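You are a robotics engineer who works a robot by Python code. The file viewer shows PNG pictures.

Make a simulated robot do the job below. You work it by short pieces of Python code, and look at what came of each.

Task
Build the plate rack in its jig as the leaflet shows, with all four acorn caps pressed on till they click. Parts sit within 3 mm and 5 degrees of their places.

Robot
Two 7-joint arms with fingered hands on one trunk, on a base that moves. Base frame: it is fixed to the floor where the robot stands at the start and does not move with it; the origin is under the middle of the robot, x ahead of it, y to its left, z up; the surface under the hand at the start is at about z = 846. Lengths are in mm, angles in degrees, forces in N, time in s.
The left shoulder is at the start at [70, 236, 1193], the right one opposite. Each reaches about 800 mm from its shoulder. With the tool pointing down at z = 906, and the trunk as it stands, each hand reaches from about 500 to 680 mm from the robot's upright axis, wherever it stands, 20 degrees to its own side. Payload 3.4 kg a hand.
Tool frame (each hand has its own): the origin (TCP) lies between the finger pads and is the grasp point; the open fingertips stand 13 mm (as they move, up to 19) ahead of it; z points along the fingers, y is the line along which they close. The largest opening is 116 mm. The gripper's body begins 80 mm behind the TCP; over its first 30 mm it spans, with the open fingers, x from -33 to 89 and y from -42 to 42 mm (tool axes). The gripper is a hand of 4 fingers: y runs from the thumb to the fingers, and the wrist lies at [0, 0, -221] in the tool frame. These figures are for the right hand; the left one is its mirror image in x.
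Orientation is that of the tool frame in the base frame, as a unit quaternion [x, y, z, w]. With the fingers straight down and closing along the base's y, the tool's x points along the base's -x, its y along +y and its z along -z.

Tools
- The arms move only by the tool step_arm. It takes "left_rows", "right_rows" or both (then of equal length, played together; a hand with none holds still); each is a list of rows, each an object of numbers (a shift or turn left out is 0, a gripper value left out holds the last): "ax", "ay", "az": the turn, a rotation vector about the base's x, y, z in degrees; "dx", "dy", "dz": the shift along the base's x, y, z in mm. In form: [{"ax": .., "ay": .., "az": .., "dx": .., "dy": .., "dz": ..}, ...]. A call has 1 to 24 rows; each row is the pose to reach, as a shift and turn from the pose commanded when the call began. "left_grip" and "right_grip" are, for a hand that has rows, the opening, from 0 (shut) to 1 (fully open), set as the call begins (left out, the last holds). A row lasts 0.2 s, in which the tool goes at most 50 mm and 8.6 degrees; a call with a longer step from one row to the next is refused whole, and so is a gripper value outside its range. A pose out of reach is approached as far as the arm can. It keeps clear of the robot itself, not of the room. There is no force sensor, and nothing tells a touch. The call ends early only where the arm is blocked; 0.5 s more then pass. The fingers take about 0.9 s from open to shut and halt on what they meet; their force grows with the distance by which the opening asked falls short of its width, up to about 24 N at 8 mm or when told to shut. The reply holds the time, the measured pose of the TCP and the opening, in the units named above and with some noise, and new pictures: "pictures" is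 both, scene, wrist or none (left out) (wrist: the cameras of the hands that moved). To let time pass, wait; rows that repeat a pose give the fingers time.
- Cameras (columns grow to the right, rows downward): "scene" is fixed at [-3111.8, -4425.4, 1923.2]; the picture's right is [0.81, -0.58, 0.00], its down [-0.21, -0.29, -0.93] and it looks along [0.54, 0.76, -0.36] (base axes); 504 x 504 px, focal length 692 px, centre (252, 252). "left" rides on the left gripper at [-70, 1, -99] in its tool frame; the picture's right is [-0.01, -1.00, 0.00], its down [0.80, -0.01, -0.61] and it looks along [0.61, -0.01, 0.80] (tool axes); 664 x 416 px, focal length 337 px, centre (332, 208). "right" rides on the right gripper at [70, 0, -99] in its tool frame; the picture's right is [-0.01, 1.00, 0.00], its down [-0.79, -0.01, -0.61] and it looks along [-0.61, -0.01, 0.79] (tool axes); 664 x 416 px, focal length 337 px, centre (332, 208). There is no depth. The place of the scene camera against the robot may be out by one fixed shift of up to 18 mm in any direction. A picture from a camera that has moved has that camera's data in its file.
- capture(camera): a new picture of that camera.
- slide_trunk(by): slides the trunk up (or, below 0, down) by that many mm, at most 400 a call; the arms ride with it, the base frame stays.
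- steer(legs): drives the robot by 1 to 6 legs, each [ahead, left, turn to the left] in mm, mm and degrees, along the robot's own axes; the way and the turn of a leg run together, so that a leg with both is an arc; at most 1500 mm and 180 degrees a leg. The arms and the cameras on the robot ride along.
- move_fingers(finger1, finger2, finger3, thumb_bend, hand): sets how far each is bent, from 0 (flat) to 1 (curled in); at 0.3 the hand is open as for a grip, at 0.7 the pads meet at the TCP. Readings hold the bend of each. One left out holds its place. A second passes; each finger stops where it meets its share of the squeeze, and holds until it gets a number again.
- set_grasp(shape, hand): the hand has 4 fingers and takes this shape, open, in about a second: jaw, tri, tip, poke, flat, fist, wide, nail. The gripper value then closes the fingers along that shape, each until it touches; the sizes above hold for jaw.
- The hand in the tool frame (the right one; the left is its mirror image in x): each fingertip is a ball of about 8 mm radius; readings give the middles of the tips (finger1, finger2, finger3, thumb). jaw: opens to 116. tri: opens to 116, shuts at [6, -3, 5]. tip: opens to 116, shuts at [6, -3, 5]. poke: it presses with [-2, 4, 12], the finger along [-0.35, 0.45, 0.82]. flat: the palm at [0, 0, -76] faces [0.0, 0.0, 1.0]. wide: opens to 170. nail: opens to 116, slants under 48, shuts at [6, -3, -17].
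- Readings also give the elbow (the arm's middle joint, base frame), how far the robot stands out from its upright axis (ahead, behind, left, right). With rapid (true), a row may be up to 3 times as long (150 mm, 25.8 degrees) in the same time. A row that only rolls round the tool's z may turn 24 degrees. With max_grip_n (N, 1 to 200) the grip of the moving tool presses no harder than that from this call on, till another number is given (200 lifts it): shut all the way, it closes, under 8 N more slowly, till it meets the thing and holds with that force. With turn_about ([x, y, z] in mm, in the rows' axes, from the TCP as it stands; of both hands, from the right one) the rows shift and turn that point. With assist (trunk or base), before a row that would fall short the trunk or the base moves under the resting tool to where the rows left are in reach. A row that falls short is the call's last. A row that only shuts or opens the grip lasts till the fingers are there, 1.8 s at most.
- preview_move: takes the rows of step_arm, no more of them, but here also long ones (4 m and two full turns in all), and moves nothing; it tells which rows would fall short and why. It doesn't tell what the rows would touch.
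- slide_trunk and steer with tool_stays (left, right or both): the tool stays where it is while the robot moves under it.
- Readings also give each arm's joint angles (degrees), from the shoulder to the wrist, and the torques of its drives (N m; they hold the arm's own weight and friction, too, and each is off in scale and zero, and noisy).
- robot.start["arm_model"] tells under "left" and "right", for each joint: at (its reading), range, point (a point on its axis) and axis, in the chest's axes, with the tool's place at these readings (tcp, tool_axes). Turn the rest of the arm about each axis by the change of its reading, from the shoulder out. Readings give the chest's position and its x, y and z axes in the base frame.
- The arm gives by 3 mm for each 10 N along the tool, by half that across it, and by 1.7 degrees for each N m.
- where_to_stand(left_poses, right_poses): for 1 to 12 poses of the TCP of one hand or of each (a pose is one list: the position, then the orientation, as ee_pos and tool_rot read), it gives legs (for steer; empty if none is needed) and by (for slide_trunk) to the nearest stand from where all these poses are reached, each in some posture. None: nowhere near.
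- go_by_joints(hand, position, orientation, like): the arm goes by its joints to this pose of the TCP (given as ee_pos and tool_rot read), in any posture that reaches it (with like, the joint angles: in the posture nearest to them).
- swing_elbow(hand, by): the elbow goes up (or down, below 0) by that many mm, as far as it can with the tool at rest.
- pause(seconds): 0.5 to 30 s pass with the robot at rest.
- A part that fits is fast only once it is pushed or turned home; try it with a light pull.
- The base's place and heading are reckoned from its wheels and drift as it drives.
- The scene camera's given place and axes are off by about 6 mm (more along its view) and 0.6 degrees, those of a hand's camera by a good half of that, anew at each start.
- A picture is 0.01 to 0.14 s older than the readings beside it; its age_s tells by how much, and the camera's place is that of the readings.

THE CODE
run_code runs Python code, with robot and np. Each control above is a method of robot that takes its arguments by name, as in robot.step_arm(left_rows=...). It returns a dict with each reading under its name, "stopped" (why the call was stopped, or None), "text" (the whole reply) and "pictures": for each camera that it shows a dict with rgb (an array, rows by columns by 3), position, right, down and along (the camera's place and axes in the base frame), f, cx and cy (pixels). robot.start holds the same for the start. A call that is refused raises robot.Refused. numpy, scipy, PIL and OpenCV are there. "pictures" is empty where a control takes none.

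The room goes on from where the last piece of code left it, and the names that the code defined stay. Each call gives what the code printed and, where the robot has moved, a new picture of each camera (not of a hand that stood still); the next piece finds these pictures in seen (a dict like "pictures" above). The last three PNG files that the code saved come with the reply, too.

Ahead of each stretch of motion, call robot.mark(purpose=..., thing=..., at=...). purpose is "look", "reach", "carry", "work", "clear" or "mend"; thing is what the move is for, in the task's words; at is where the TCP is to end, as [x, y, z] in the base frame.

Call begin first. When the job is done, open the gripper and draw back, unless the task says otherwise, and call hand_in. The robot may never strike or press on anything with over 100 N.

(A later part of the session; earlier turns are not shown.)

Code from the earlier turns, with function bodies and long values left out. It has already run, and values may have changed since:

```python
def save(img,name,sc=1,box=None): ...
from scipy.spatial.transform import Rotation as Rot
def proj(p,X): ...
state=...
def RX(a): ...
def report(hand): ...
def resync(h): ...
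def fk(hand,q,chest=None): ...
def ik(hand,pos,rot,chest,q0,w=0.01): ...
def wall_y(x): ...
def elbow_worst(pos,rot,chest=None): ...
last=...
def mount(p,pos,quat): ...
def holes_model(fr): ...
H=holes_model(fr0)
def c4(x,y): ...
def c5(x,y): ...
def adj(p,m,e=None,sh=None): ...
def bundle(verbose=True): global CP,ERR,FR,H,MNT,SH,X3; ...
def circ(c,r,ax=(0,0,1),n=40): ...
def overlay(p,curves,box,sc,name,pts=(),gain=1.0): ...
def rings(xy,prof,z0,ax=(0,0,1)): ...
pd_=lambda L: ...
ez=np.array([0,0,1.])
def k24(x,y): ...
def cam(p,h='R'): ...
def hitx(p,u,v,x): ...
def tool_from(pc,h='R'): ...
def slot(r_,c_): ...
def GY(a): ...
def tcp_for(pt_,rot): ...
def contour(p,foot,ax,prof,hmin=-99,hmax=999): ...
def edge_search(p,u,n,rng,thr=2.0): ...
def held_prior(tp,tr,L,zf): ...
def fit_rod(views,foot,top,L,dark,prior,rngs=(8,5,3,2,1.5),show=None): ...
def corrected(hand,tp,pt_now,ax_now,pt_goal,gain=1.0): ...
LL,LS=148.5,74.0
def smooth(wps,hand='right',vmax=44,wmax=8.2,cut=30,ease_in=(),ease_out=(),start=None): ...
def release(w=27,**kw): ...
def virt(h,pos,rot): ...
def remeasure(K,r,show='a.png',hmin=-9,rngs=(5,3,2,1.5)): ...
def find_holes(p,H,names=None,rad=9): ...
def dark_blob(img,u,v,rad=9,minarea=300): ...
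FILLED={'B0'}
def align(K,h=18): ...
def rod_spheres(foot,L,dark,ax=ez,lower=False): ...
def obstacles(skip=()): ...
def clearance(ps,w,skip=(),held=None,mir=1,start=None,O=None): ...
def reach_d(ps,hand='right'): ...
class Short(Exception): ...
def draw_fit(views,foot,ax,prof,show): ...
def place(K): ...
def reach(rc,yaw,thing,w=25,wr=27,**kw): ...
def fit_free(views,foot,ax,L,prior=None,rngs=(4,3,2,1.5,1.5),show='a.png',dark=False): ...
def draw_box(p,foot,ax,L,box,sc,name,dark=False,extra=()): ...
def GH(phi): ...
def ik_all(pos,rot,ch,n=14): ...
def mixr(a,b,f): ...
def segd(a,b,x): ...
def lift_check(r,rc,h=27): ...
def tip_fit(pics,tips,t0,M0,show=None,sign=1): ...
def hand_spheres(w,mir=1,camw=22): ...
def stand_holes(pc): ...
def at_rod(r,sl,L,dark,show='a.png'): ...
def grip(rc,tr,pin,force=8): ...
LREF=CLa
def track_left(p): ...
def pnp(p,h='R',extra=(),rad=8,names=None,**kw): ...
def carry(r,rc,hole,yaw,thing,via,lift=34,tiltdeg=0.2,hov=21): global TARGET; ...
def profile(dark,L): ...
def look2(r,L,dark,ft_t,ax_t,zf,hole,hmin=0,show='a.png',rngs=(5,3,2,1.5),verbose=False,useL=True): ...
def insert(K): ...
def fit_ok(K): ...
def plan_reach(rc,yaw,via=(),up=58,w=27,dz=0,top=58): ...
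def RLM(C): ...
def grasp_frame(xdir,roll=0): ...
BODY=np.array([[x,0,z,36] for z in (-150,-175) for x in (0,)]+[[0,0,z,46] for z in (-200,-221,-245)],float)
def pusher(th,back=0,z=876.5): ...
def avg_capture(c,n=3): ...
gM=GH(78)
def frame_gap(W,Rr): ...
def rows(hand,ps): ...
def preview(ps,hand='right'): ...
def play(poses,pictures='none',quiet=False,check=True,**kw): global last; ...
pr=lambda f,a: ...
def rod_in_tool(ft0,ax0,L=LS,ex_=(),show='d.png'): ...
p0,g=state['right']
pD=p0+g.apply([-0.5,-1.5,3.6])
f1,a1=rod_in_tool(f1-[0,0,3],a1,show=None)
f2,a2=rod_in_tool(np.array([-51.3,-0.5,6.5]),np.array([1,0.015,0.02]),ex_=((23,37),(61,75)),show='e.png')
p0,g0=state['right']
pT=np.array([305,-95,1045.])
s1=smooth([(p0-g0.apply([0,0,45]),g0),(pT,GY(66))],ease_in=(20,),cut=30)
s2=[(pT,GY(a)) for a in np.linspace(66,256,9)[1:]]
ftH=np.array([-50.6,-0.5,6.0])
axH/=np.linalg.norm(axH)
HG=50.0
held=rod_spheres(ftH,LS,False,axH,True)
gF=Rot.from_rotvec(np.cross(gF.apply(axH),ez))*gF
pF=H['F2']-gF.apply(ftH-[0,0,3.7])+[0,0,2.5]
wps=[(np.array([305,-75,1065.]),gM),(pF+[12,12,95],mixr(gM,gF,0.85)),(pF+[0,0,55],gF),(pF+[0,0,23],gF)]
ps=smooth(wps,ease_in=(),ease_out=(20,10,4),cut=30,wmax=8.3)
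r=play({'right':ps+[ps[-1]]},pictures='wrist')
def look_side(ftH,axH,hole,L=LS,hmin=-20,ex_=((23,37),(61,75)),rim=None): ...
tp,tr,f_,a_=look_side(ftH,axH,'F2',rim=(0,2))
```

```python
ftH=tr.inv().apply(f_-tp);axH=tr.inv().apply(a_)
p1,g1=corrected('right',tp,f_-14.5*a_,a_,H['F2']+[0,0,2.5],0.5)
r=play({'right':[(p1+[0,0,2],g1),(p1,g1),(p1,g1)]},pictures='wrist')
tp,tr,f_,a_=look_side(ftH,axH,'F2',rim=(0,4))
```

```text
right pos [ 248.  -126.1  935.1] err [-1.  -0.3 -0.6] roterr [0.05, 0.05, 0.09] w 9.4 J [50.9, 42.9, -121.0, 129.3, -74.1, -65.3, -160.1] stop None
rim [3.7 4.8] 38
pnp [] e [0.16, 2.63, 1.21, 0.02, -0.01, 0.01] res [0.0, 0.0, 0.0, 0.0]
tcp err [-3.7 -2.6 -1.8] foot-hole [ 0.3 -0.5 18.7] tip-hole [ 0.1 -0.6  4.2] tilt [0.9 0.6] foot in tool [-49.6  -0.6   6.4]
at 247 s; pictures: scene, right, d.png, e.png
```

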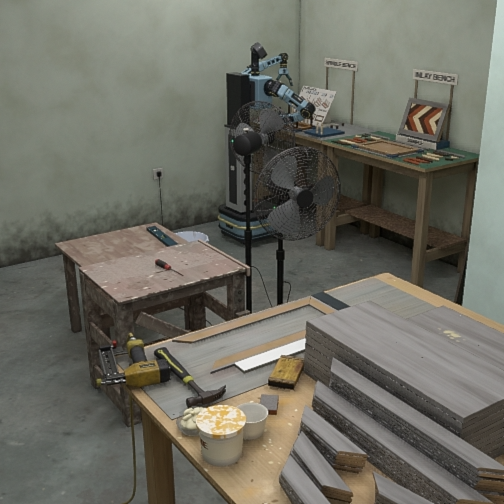

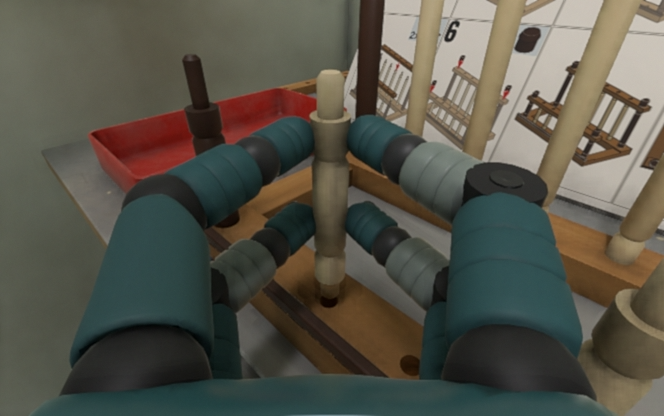

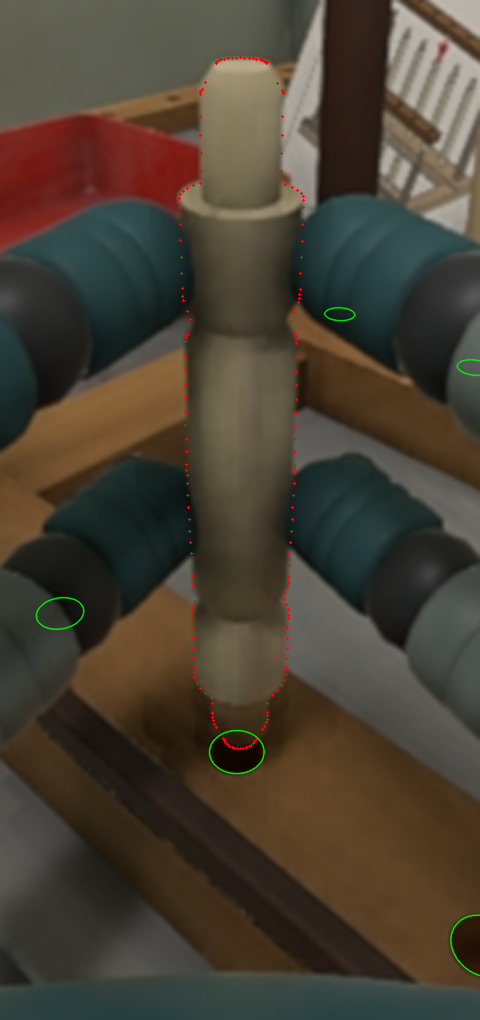

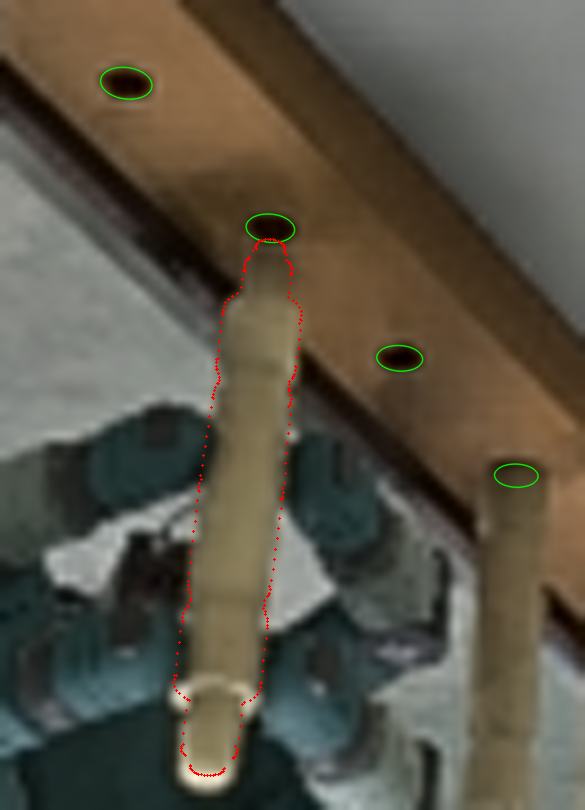

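```python
p0,g=state['right'];p1=p0+[-0.1,0.5,0]
r=play({'right':[(p1-[0,0,z],g) for z in (2,4.5,6.5,8,8)]},pictures='wrist')
FILLED.add('F2')
save(avg_capture('right')['rgb'],'d.png',3,(250,50,410,390));u=proj(LREF,H['F2']).astype(int);save(avg_capture('left')['rgb'],'e.png',9,(u[0]-30,u[1]-25,u[0]+35,u[1]+65))
```

```text
right pos [ 248.3 -124.5  927. ] err [-0.6  0.8 -0.7] roterr [-0.11, 0.25, -0.02] w 9.4 J [50.0, 42.0, -121.1, 127.6, -74.7, -65.5, -159.4] stop None
at 248 s; pictures: scene, right, d.png, e.png
```

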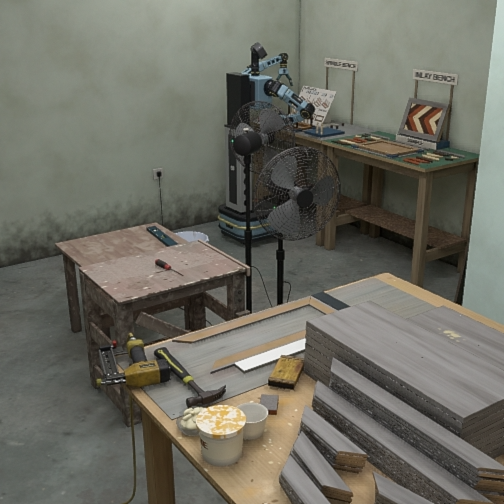

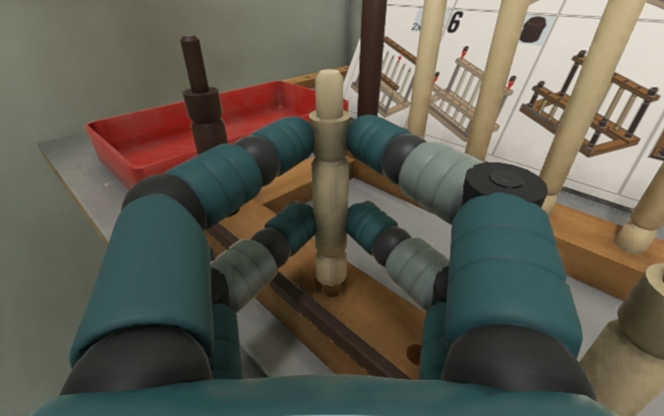

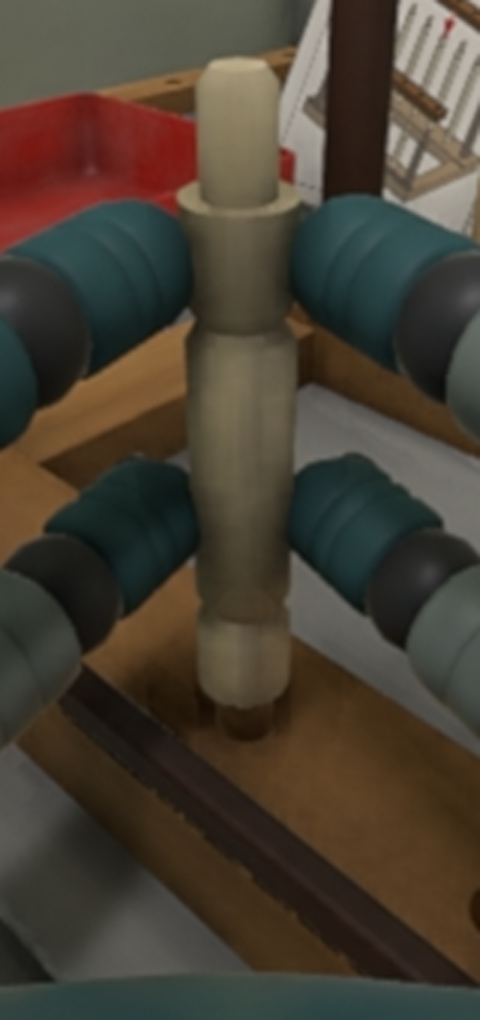

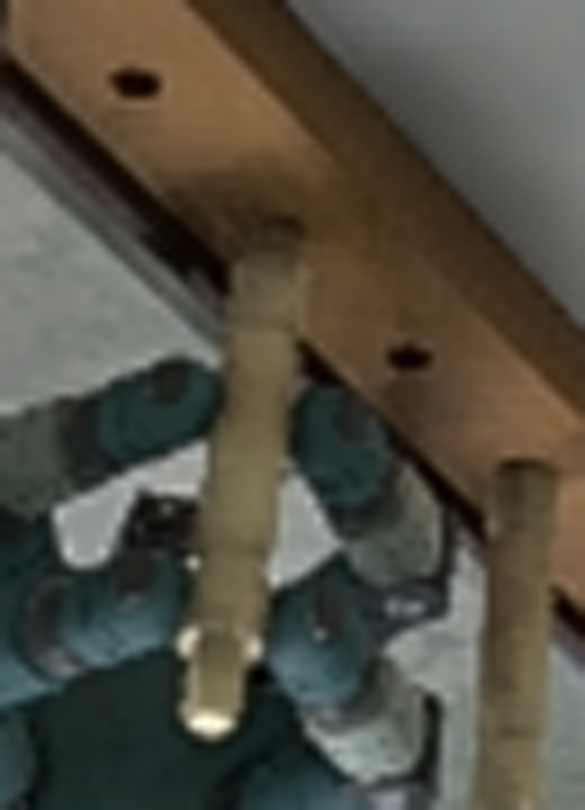

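```python
r=play({'right':[(p1-[0,0,z],g) for z in (11,14.5,17,17.8)]},pictures='wrist')
save(avg_capture('right')['rgb'],'d.png',3,(250,50,410,390))
p0,g0=state['right'];sl=slot(0,1);g=GY(157);pe=sl+[0,0,LS-7]-g.apply([18.2,0.2,4.5])
back=-g0.apply([0,0,1])
wps=[(p0+[0,0,60],g0),(p0+[14,14,105],mixr(g0,gM,0.3)),(np.array([305,-75,1068.]),gM),(np.array([300,-170,1055.]),GY(250)),(np.array([275,-420,1030.]),GY(190)),(pe+[0,0,50],g),(pe,g)]
ps=smooth(wps,ease_in=(10,20),ease_out=(28,20,12,5),cut=24)
print(len(ps),reach_d(ps),clearance(ps,27,start=state['right'],held=BODY),clearance(ps[3:-3],27,held=BODY),preview(ps))
```

```text
right pos [ 247.6 -125.7  918.2] err [-1.3 -0.4  0.3] roterr [-0.11, 0.25, -0.02] w 9.3 J [49.4, 41.6, -121.3, 125.8, -75.9, -65.5, -158.0] stop None
33 (242, 382) (5.9, 'F2', [249.0, -125.0, 948.0]) (14.8, (0, 1), [244.0, -528.0, 967.0]) True
at 249 s; pictures: scene, right, d.png
```

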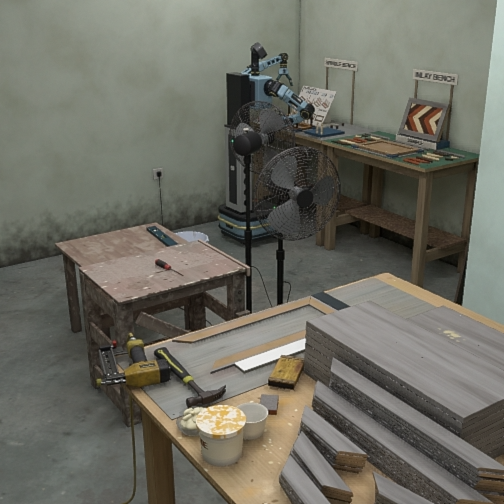

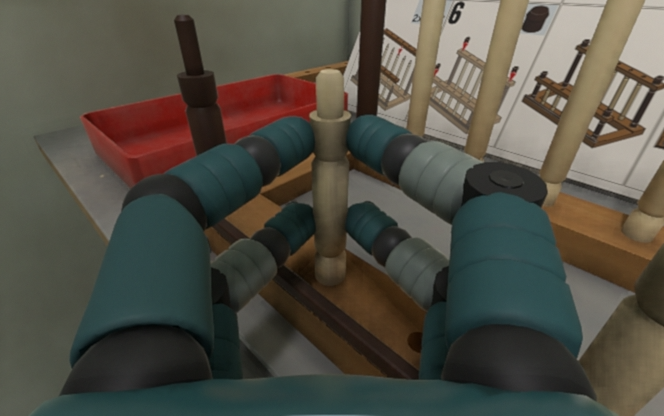

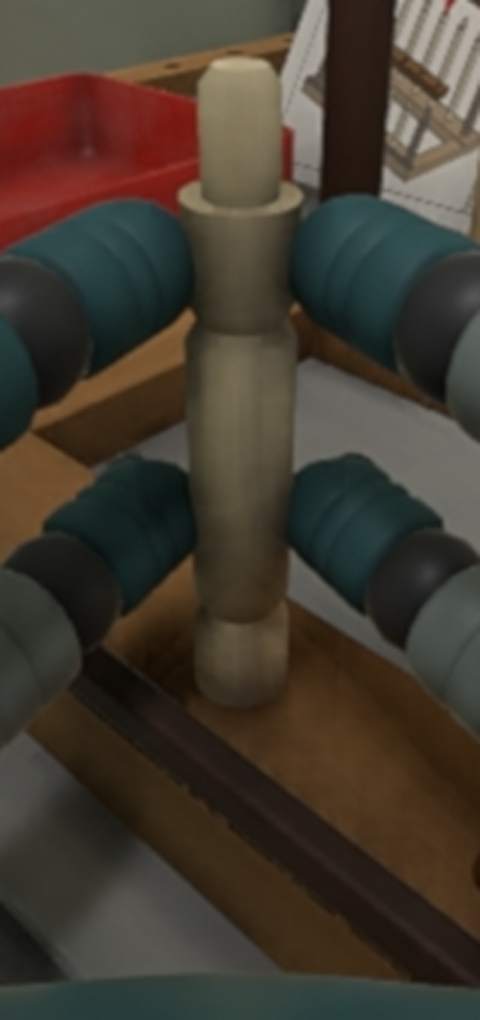

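```python
import inspect
robot.mark(purpose='clear',thing='short spindle',at=ps[3][0].tolist());release(27)
robot.mark(purpose='reach',thing='short spindle',at=pe.tolist())
r=play({'right':ps[:22]});r=play({'right':ps[22:]+[ps[-1]]},pictures='wrist',right_grip=25/116)
print(r['right_joint angles'] if 'right_joint angles' in r else r.keys())
tp,tr,pin=at_rod(r,sl,LS,False)
```

```text
right pos [ 287.4 -304.9 1044.3] err [1.1 1.9 3. ] roterr [-0.0, -0.0, 0.04] w 27.6 J [146.7, 41.5, -134.6, 126.3, -56.8, 68.5, -63.7] stop None
right pos [ 244.2 -526.3  931.1] err [0.1 1.3 1.3] roterr [0.05, 0.22, 0.46] w 24.8 J [118.1, 102.3, -123.5, 131.3, -98.1, 89.4, -35.0] stop None
[118.1, 102.3, -123.5, 131.3, -98.1, 89.4, -35.0]
tcp err [0.5 1.1 1. ] foot-slot [-0.   0.4 -0. ] tilt [-0.4  0.1] pinch in tool [17.5  1.1  5.5] ([-0.14], np.float64(0.33)) 0 1
at 259 s; pictures: scene, right, a.png
```

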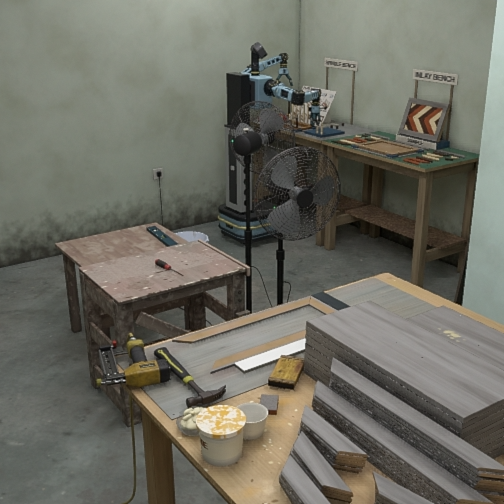

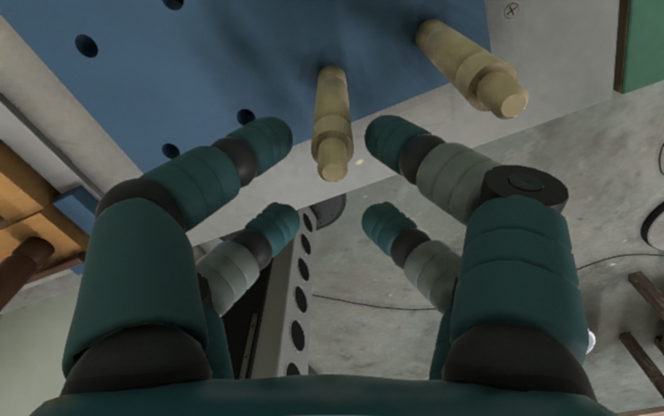

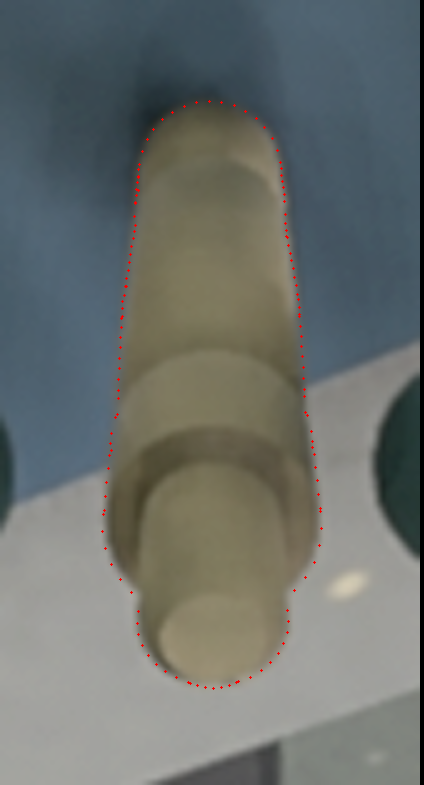

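```python
r=grip((0,1),tr,pin,force=6)
K=carry(r,(0,1),'F3',157,'short spindle',via=[[280,-470,922],[288,-340,930],[288,-205,930],H['F3']+[8,0,45]],lift=50)
```

```text
tips [[18.9, 14.5, 4.9], [-18.9, 6.8, 4.9], [-18.9, -5.0, 5.2], [17.9, -13.2, 4.7]]
tcp err [0.5 1.4 1.4] foot-slot [-0.1  0.4 -0. ] tilt [0.5 1.3] pinch in tool [18.  -0.2  5.9] ([0.02], np.float64(0.44)) 0 2
rows 19 clearance (19.0, 'F2', [233.0, -162.0, 960.0]) (9.9, (0, 0), [244.0, -529.0, 931.0]) seated (6.4, 'F2', [233.0, -162.0, 939.0]) (280, 338)
tips [[18.4, 13.3, 5.3], [-19.3, 7.5, 3.8], [-19.0, -3.5, 3.1], [18.2, -12.6, 5.9]]
rim [-0.53, 0.59] 28
tcp err [-0.9  0.3  1.9] foot-hole [-0.8  0.2 22.8] tilt [-0.  -0.2] foot in tool [19.3 -0.3 72.6] top [18.7  0.1 -1.4] bias [ 0.2 -0.2] e [ 0.8 -0.3  0.7  0.   0.   0.1] holes 2 2
at 265 s; pictures: scene, right, a.png
```

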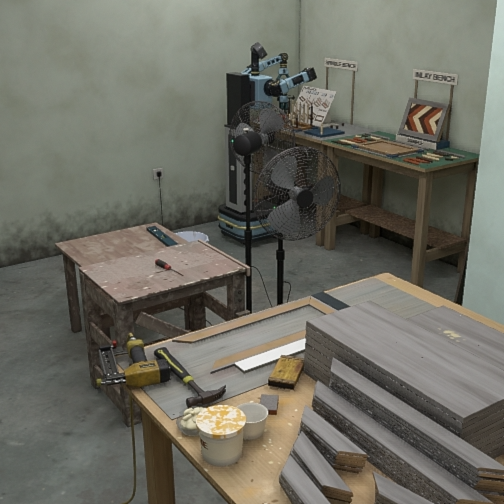

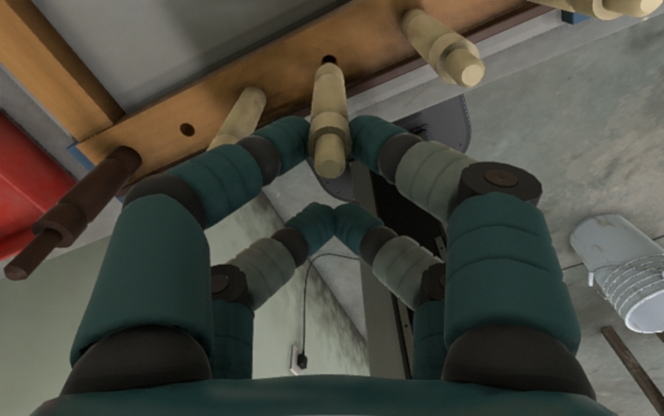

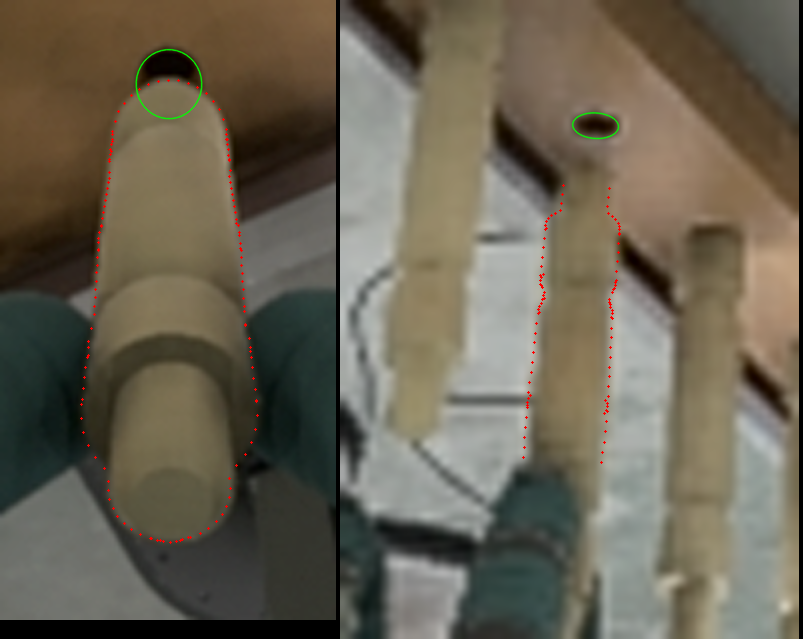

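```python
def lower(K,zs,gain=0.7,hmin=None,show='a.png'):
    p1,g1=corrected('right',K['tp'],K['f'],K['a'],H[K['hole']],gain)
    tq0=np.array(last['right_joint torques'])
    r=play({'right':[(p1+[0,0,z],g1) for z in zs]},pictures='wrist',quiet=True)
    print('dtorque',np.array(last['right_joint torques'])-tq0,r['stopped'],r['right_fingertips'])
    remeasure(K,r,hmin=(-9 if zs[-1]>15 else 0) if hmin is None else hmin,show=show)
    return r
r=lower(K,[19,17])
```

```text
dtorque [-0.1 -1.2  0.1 -0.1 -0.   0.  -0. ] None [[18.4, 13.3, 5.3], [-19.3, 7.5, 3.8], [-19.0, -3.5, 3.1], [18.2, -12.6, 5.9]]
tcp err [-0.3 -0.5  1. ] foot-hole [ 0.4 -0.6 16.2] tilt [ 0.1 -0.3] foot in tool [19.1 -0.4 72.6] top [18.7  0.2 -1.4] bias [ 0.2 -0.1] e [ 1.  0.  0.  0. -0.  0.] holes 1 1
at 266 s; pictures: scene, right, a.png
```

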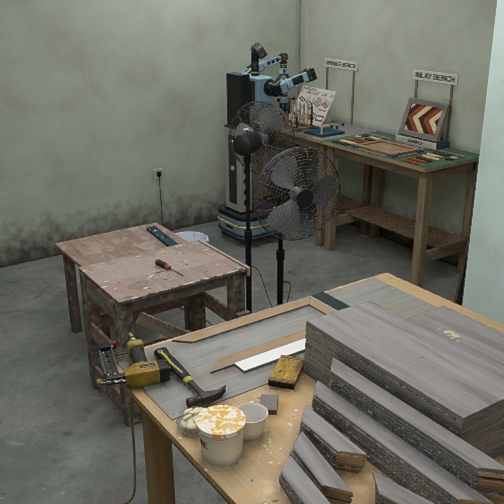

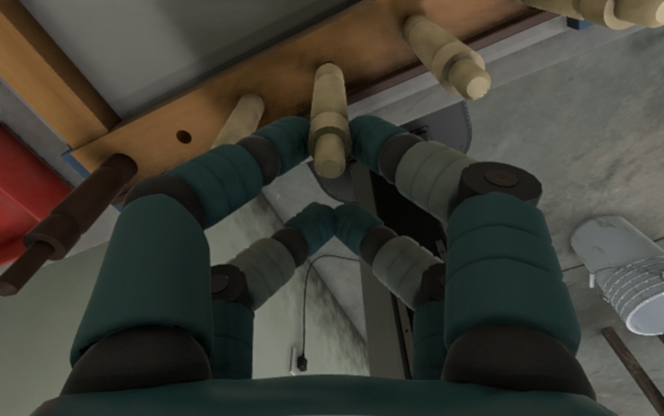

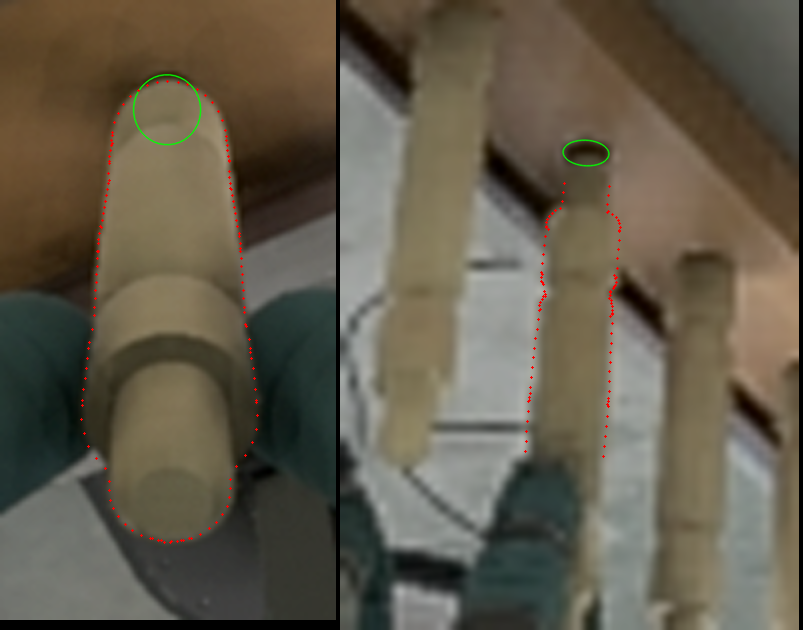

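```python
def lower(K,zs,gain=0.7,gxy=1.0,hmin=None,show='a.png'):
    goal=H[K['hole']].copy();goal[:2]+=(1-gxy)*(K['f']-H[K['hole']])[:2]
    p1,g1=corrected('right',K['tp'],K['f'],K['a'],goal,gain)
    tq0=np.array(last['right_joint torques'])
    r=play({'right':[(p1+[0,0,z],g1) for z in zs]},pictures='wrist',quiet=True)
    print('dtorque',np.array(last['right_joint torques'])-tq0,r['stopped'],r['right_fingertips'])
    remeasure(K,r,hmin=(-9 if zs[-1]>15 else 0) if hmin is None else hmin,show=show)
    return r
r=lower(K,[14,11.5],gain=0.3,gxy=0.5)
```

```text
dtorque [ 0.3  1.2 -0.1  0.2  0.   0.  -0. ] None [[18.4, 13.3, 5.3], [-19.3, 7.5, 3.8], [-19.0, -3.5, 3.1], [18.2, -12.6, 5.9]]
tcp err [-0.   0.1  0.5] foot-hole [ 0.4  0.1 11. ] tilt [ 0. -0.] foot in tool [19.2 -0.1 72.6] top [18.6  0.2 -1.4] bias [ 0.2 -0.2] e [ 0.8 -0.5 -0.4 -0.  -0.   0. ] holes 1 1
at 267 s; pictures: scene, right, a.png
```

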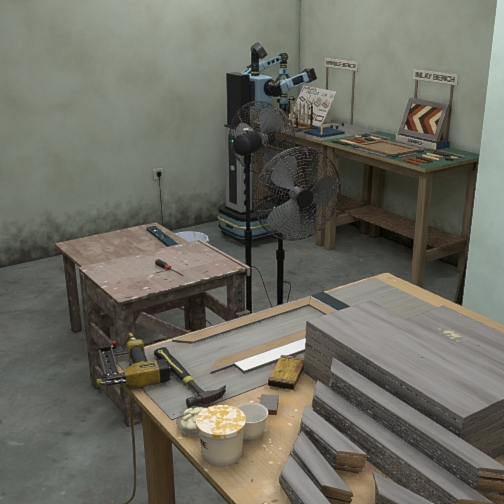

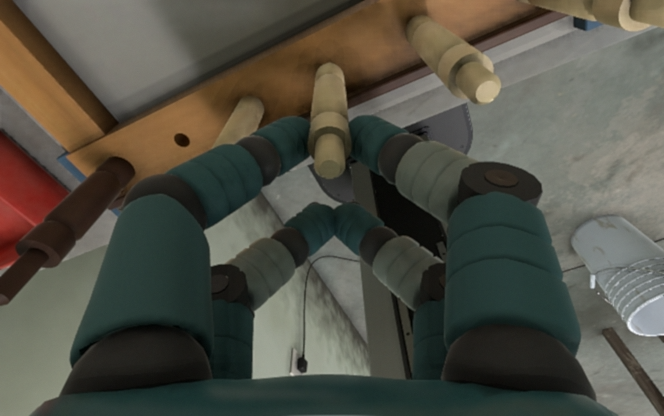

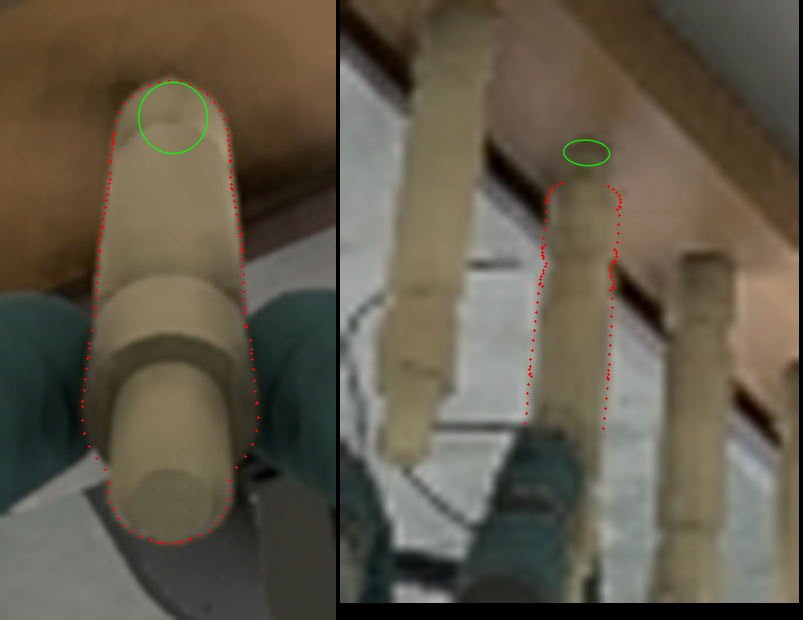

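```python
r=lower(K,[7,3,0,-0.8],gain=0.0,gxy=0.3);FILLED.add('F3')
```

```text
dtorque [-1.1 -1.3 -0.9 -0.3  0.  -0.1  0. ] None [[18.4, 13.3, 5.3], [-19.3, 7.5, 3.8], [-19.0, -3.5, 3.1], [18.1, -11.8, 4.1]]
tcp err [-0.2  0.   1. ] foot-hole [-0.3  0.2 -0.3] tilt [ 0.3 -0.1] foot in tool [18.6 -0.  72.6] top [18.5  0.2 -1.4] bias [ 0.4 -0.1] e [ 1.3 -0.1  0.2  0.  -0.   0. ] holes 1 1
at 268 s; pictures: scene, right, a.png
```

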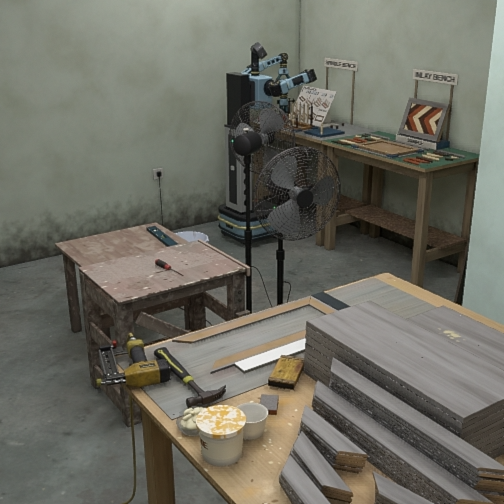

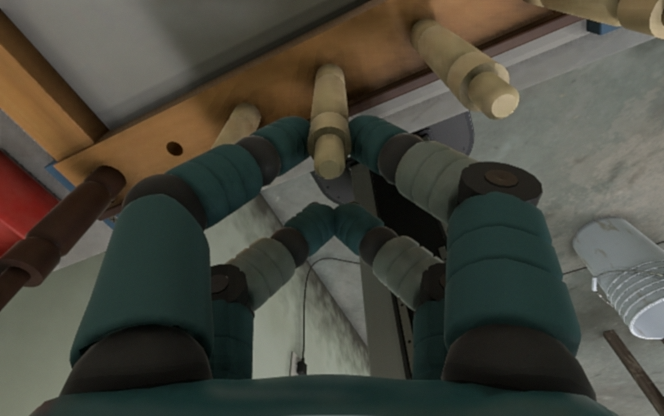

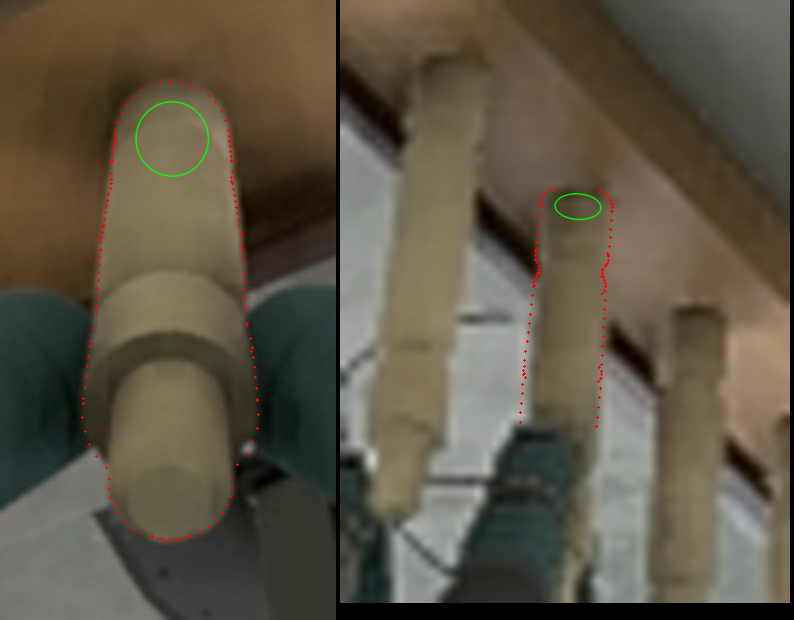

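```python
tp,tr,pin=reach((0,0),157,'short spindle',w=25,wr=25,top=50,up=62,via=[[262,-350,1008]])
```

```text
rows 17 clearance (4.8, 'F3', [234.0, -162.0, 942.0]) (13.1, 'F3', [234.0, -162.0, 973.0]) (999, None, None) (271, 330)
tcp err [1.4 0.  1.1] foot-slot [ 0.2  0.2 -0. ] tilt [-0.3  0.1] pinch in tool [16.9  0.5  5.3] ([-0.09], np.float64(0.34)) 0 1
at 274 s; pictures: scene, right, a.png
```

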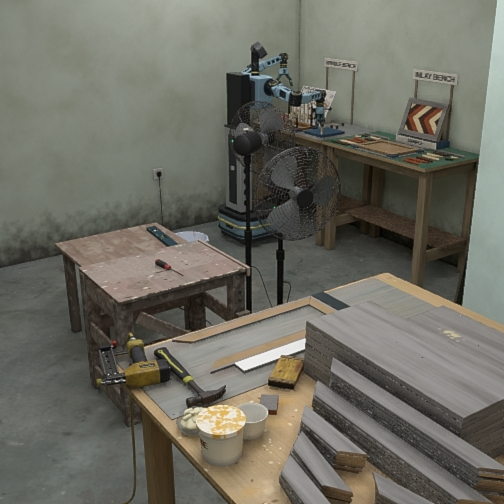

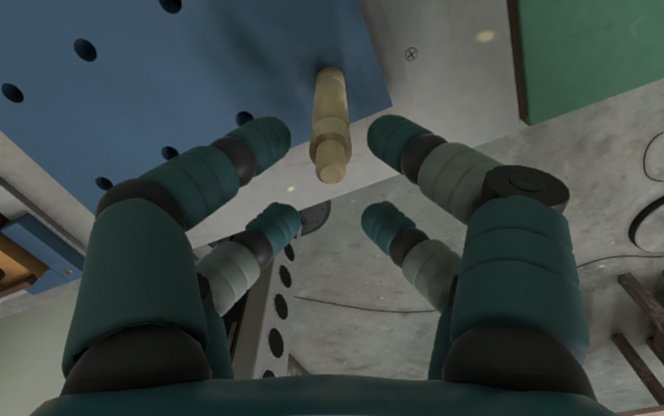

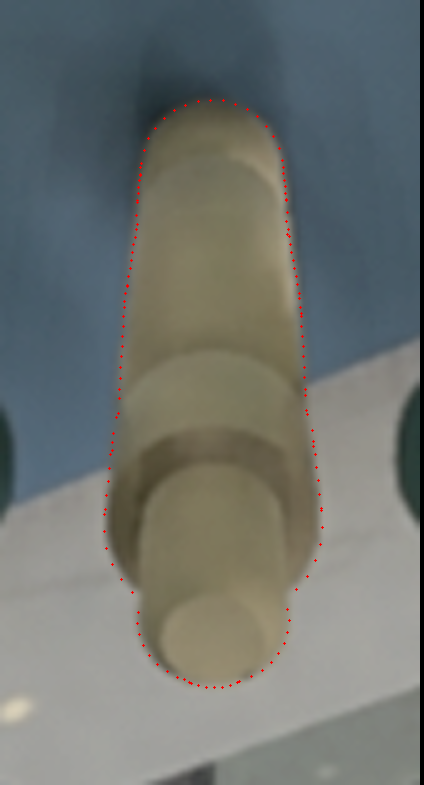

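```python
for yaw in (140,150,157,163,170,178):
    g2=GY(yaw);ft_t=np.array([18.2,0,72.5]);end=H['F1']-g2.apply(ft_t)
    print(yaw,clearance([(end,g2)],12,skip=((0,0),)),clearance([(end,g2)],22,skip=((0,0),)),clearance([(end,g2)],25,skip=((0,0),)),clearance([(end+[0,0,z],g2) for z in (10,20,30,45)],25,skip=((0,0),)))
```

```text
140 (-7.8, 'F0', [239.0, -62.0, 938.0]) (-7.6, 'F0', [239.0, -62.0, 938.0]) (-7.6, 'F0', [239.0, -62.0, 938.0]) (-6.1, 'F0', [239.0, -62.0, 948.0])
150 (-0.3, 'F0', [237.0, -65.0, 938.0]) (-1.0, 'F0', [237.0, -65.0, 938.0]) (-1.1, 'F0', [237.0, -65.0, 938.0]) (1.6, 'F0', [237.0, -65.0, 948.0])
157 (3.6, 'F0', [236.0, -66.0, 938.0]) (3.1, 'F0', [236.0, -66.0, 938.0]) (2.9, 'F0', [236.0, -66.0, 938.0]) (5.7, 'F0', [236.0, -66.0, 948.0])
163 (0.0, 'F0', [236.0, -68.0, 938.0]) (-0.8, 'F0', [236.0, -68.0, 938.0]) (-1.1, 'F0', [236.0, -68.0, 938.0]) (2.5, 'F0', [236.0, -68.0, 948.0])
170 (-3.5, 'F0', [235.0, -70.0, 938.0]) (-4.8, 'F0', [235.0, -70.0, 938.0]) (-5.3, 'F0', [235.0, -70.0, 938.0]) (-0.5, 'F0', [235.0, -70.0, 948.0])
178 (-5.6, 'F0', [235.0, -73.0, 938.0]) (-7.4, 'F0', [235.0, -73.0, 938.0]) (-7.9, 'F0', [235.0, -73.0, 938.0]) (-2.1, 'F0', [235.0, -73.0, 948.0])
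at 274 s; pictures: none, as the robot has not moved
```

```python
r=grip((0,0),tr,pin,force=6)
K=carry(r,(0,0),'F1',157,'short spindle',via=[[280,-490,922],[288,-340,930],[290,-150,940],H['F1']+[14,-14,62],H['F1']+[2,-2,38]],lift=50)
```

```text
tips [[19.2, 13.8, 4.5], [-20.4, 6.8, 4.8], [-18.9, -5.6, 3.9], [18.7, -12.4, 4.7]]
tcp err [1.4 0.6 1.3] foot-slot [ 0.1  0.5 -0. ] tilt [-0.3  0.1] pinch in tool [17.1  0.9  5.4] ([0.15], np.float64(0.3)) 0 2
rows 23 clearance (12.3, 'F2', [259.0, -102.0, 1005.0]) (999, None, None) seated (3.4, 'F0', [237.0, -66.0, 938.0]) (282, 402)
tips [[19.2, 13.8, 4.5], [-19.0, 8.4, 3.4], [-18.9, -5.6, 3.9], [18.7, -12.4, 4.7]]
tcp err [ 0.6  1.  -1.3] foot-hole [ 1.8  0.9 19.6] tilt [-0.6 -0.2] foot in tool [19.2  0.  72.2] top [18.1  1.  -1.8] bias [ 0.2 -0.2] e [ 0.3 -0.6  0.7 -0.   0.   0. ] holes 0 0
at 281 s; pictures: scene, right, a.png
```

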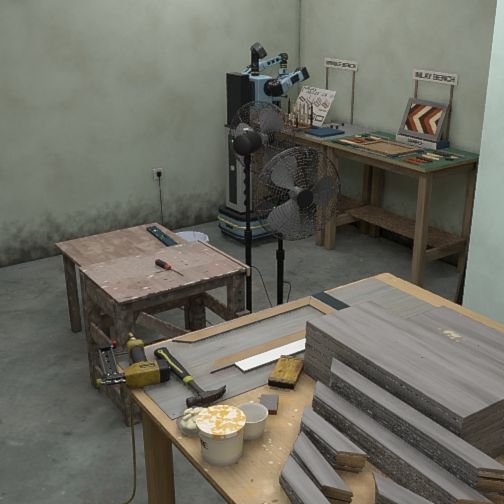

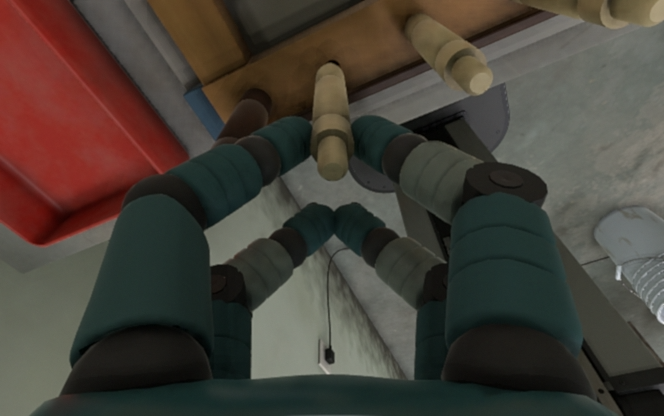

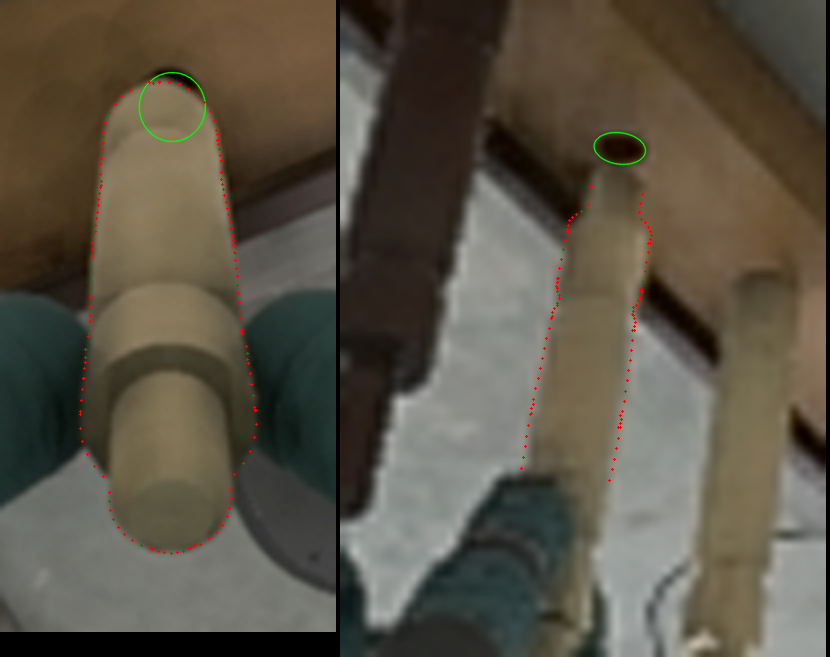

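```python
r=lower(K,[18,17.5],gain=0.8,gxy=0.9)
```

```text
dtorque [-0.1 -1.   0.4 -0.2  0.   0.   0. ] None [[19.2, 13.8, 4.5], [-19.0, 8.4, 3.4], [-18.9, -5.6, 3.9], [18.7, -12.4, 4.7]]
tcp err [0.2 0.3 0.7] foot-hole [-0.1 -0.8 19.6] tilt [-0.3  0.1] foot in tool [19.2  0.  72.2] top [18.1  1.  -1.7] bias [ 0.2 -0.1] e [ 0.3 -0.4  0.7 -0.   0.   0. ] holes 0 0
at 282 s; pictures: scene, a.png
```

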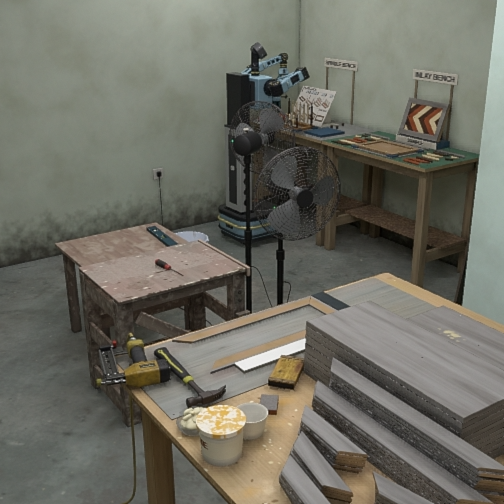

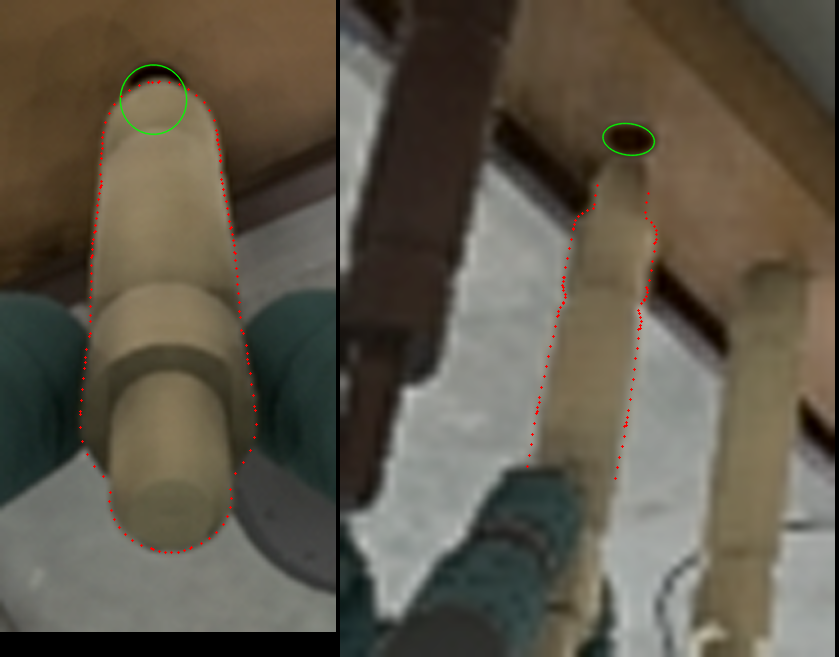

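```python
r=lower(K,[17,14.8],gain=0.5,gxy=0.6,hmin=-9)
```

```text
dtorque [-0.  -0.2 -0.4 -0.1  0.   0.1  0. ] None [[19.2, 13.8, 4.5], [-19.0, 8.4, 3.4], [-18.9, -5.6, 3.9], [18.7, -12.4, 4.7]]
tcp err [-0.   0.6  0.7] foot-hole [-0.2 -0.2 14.8] tilt [-0.2  0.2] foot in tool [19.3 -0.  72.2] top [18.2  1.  -1.8] bias [ 0.2 -0.1] e [ 1.  -0.5 -0.2 -0.  -0.  -0. ] holes 0 0
at 282 s; pictures: scene, right, a.png
```

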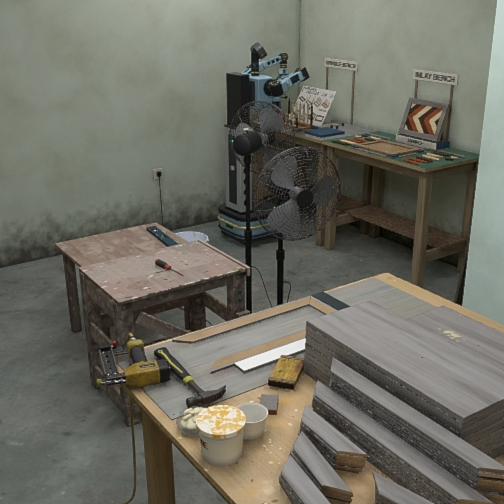

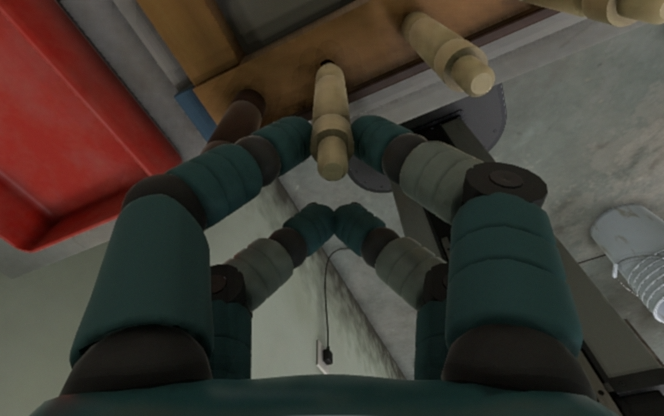

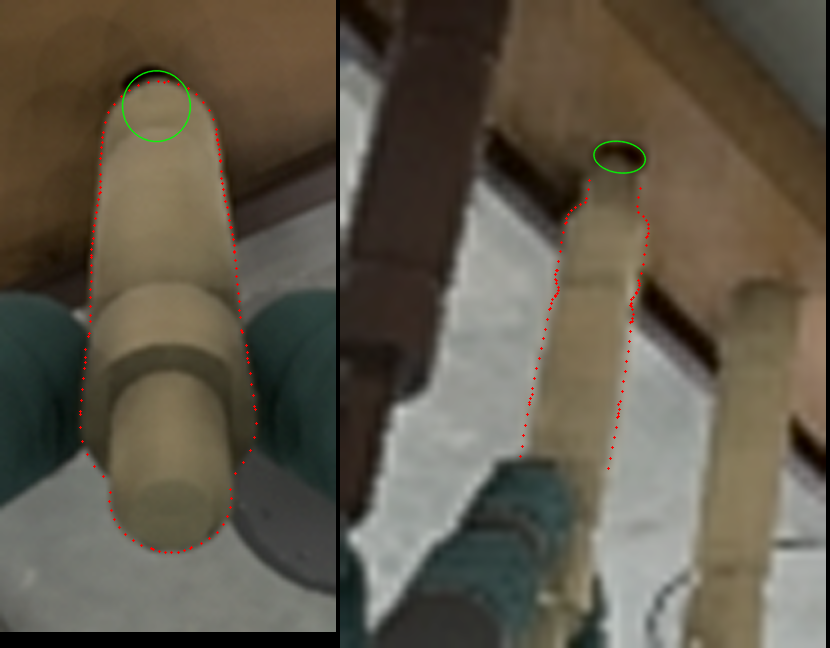

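```python
p1,g1=state['right'];p1=p1+[0.7,-0.1,0]
r=play({'right':[(p1+[0,0,z],g1) for z in (0,-1.5,-3.3)]},pictures='wrist',quiet=True);print(r['right_fingertips'])
remeasure(K,r,hmin=0)
```

```text
[[19.2, 13.8, 4.5], [-19.0, 8.4, 3.4], [-18.9, -5.6, 3.9], [18.7, -12.4, 4.7]]
tcp err [-0.3  0.3 -0.4] foot-hole [ 0.3 -0.5 10.5] tilt [-0.2  0.1] foot in tool [19.  -0.2 72.2] top [18.1  1.  -1.8] bias [ 0.2 -0.1] e [ 0.4  0.3  0.3  0.  -0.  -0. ] holes 0 0
at 284 s; pictures: scene, right, a.png
```

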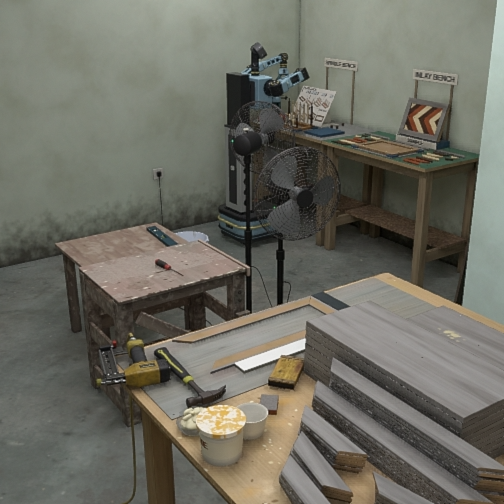

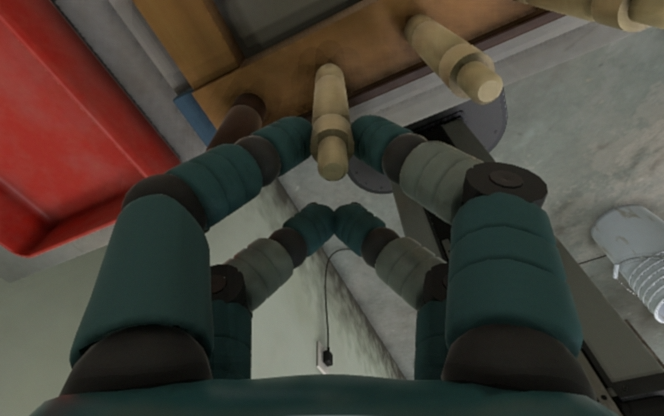

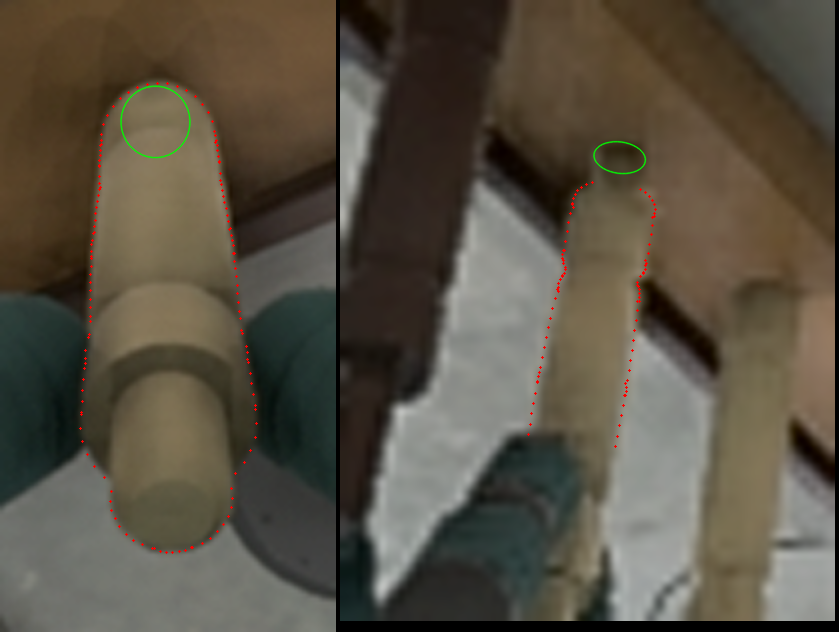

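```python
r=lower(K,[7,3,0,-1.0],gain=0.0,gxy=0.0);FILLED.add('F1')
```

```text
dtorque [-0.9 -1.3 -0.7 -0.1  0.   0.  -0. ] None [[19.2, 13.8, 4.5], [-19.0, 8.4, 3.4], [-18.9, -5.6, 3.9], [18.7, -12.4, 4.7]]
tcp err [-0.2 -0.8  0.2] foot-hole [ 0.2 -0.3 -0.5] tilt [-0.3 -1. ] foot in tool [18.4 -1.2 72.2] top [17.9  1.3 -1.7] bias [0.4 0. ] e [ 1.  -0.4  0.5 -0.  -0.  -0. ] holes 0 0
at 285 s; pictures: scene, right, a.png
```

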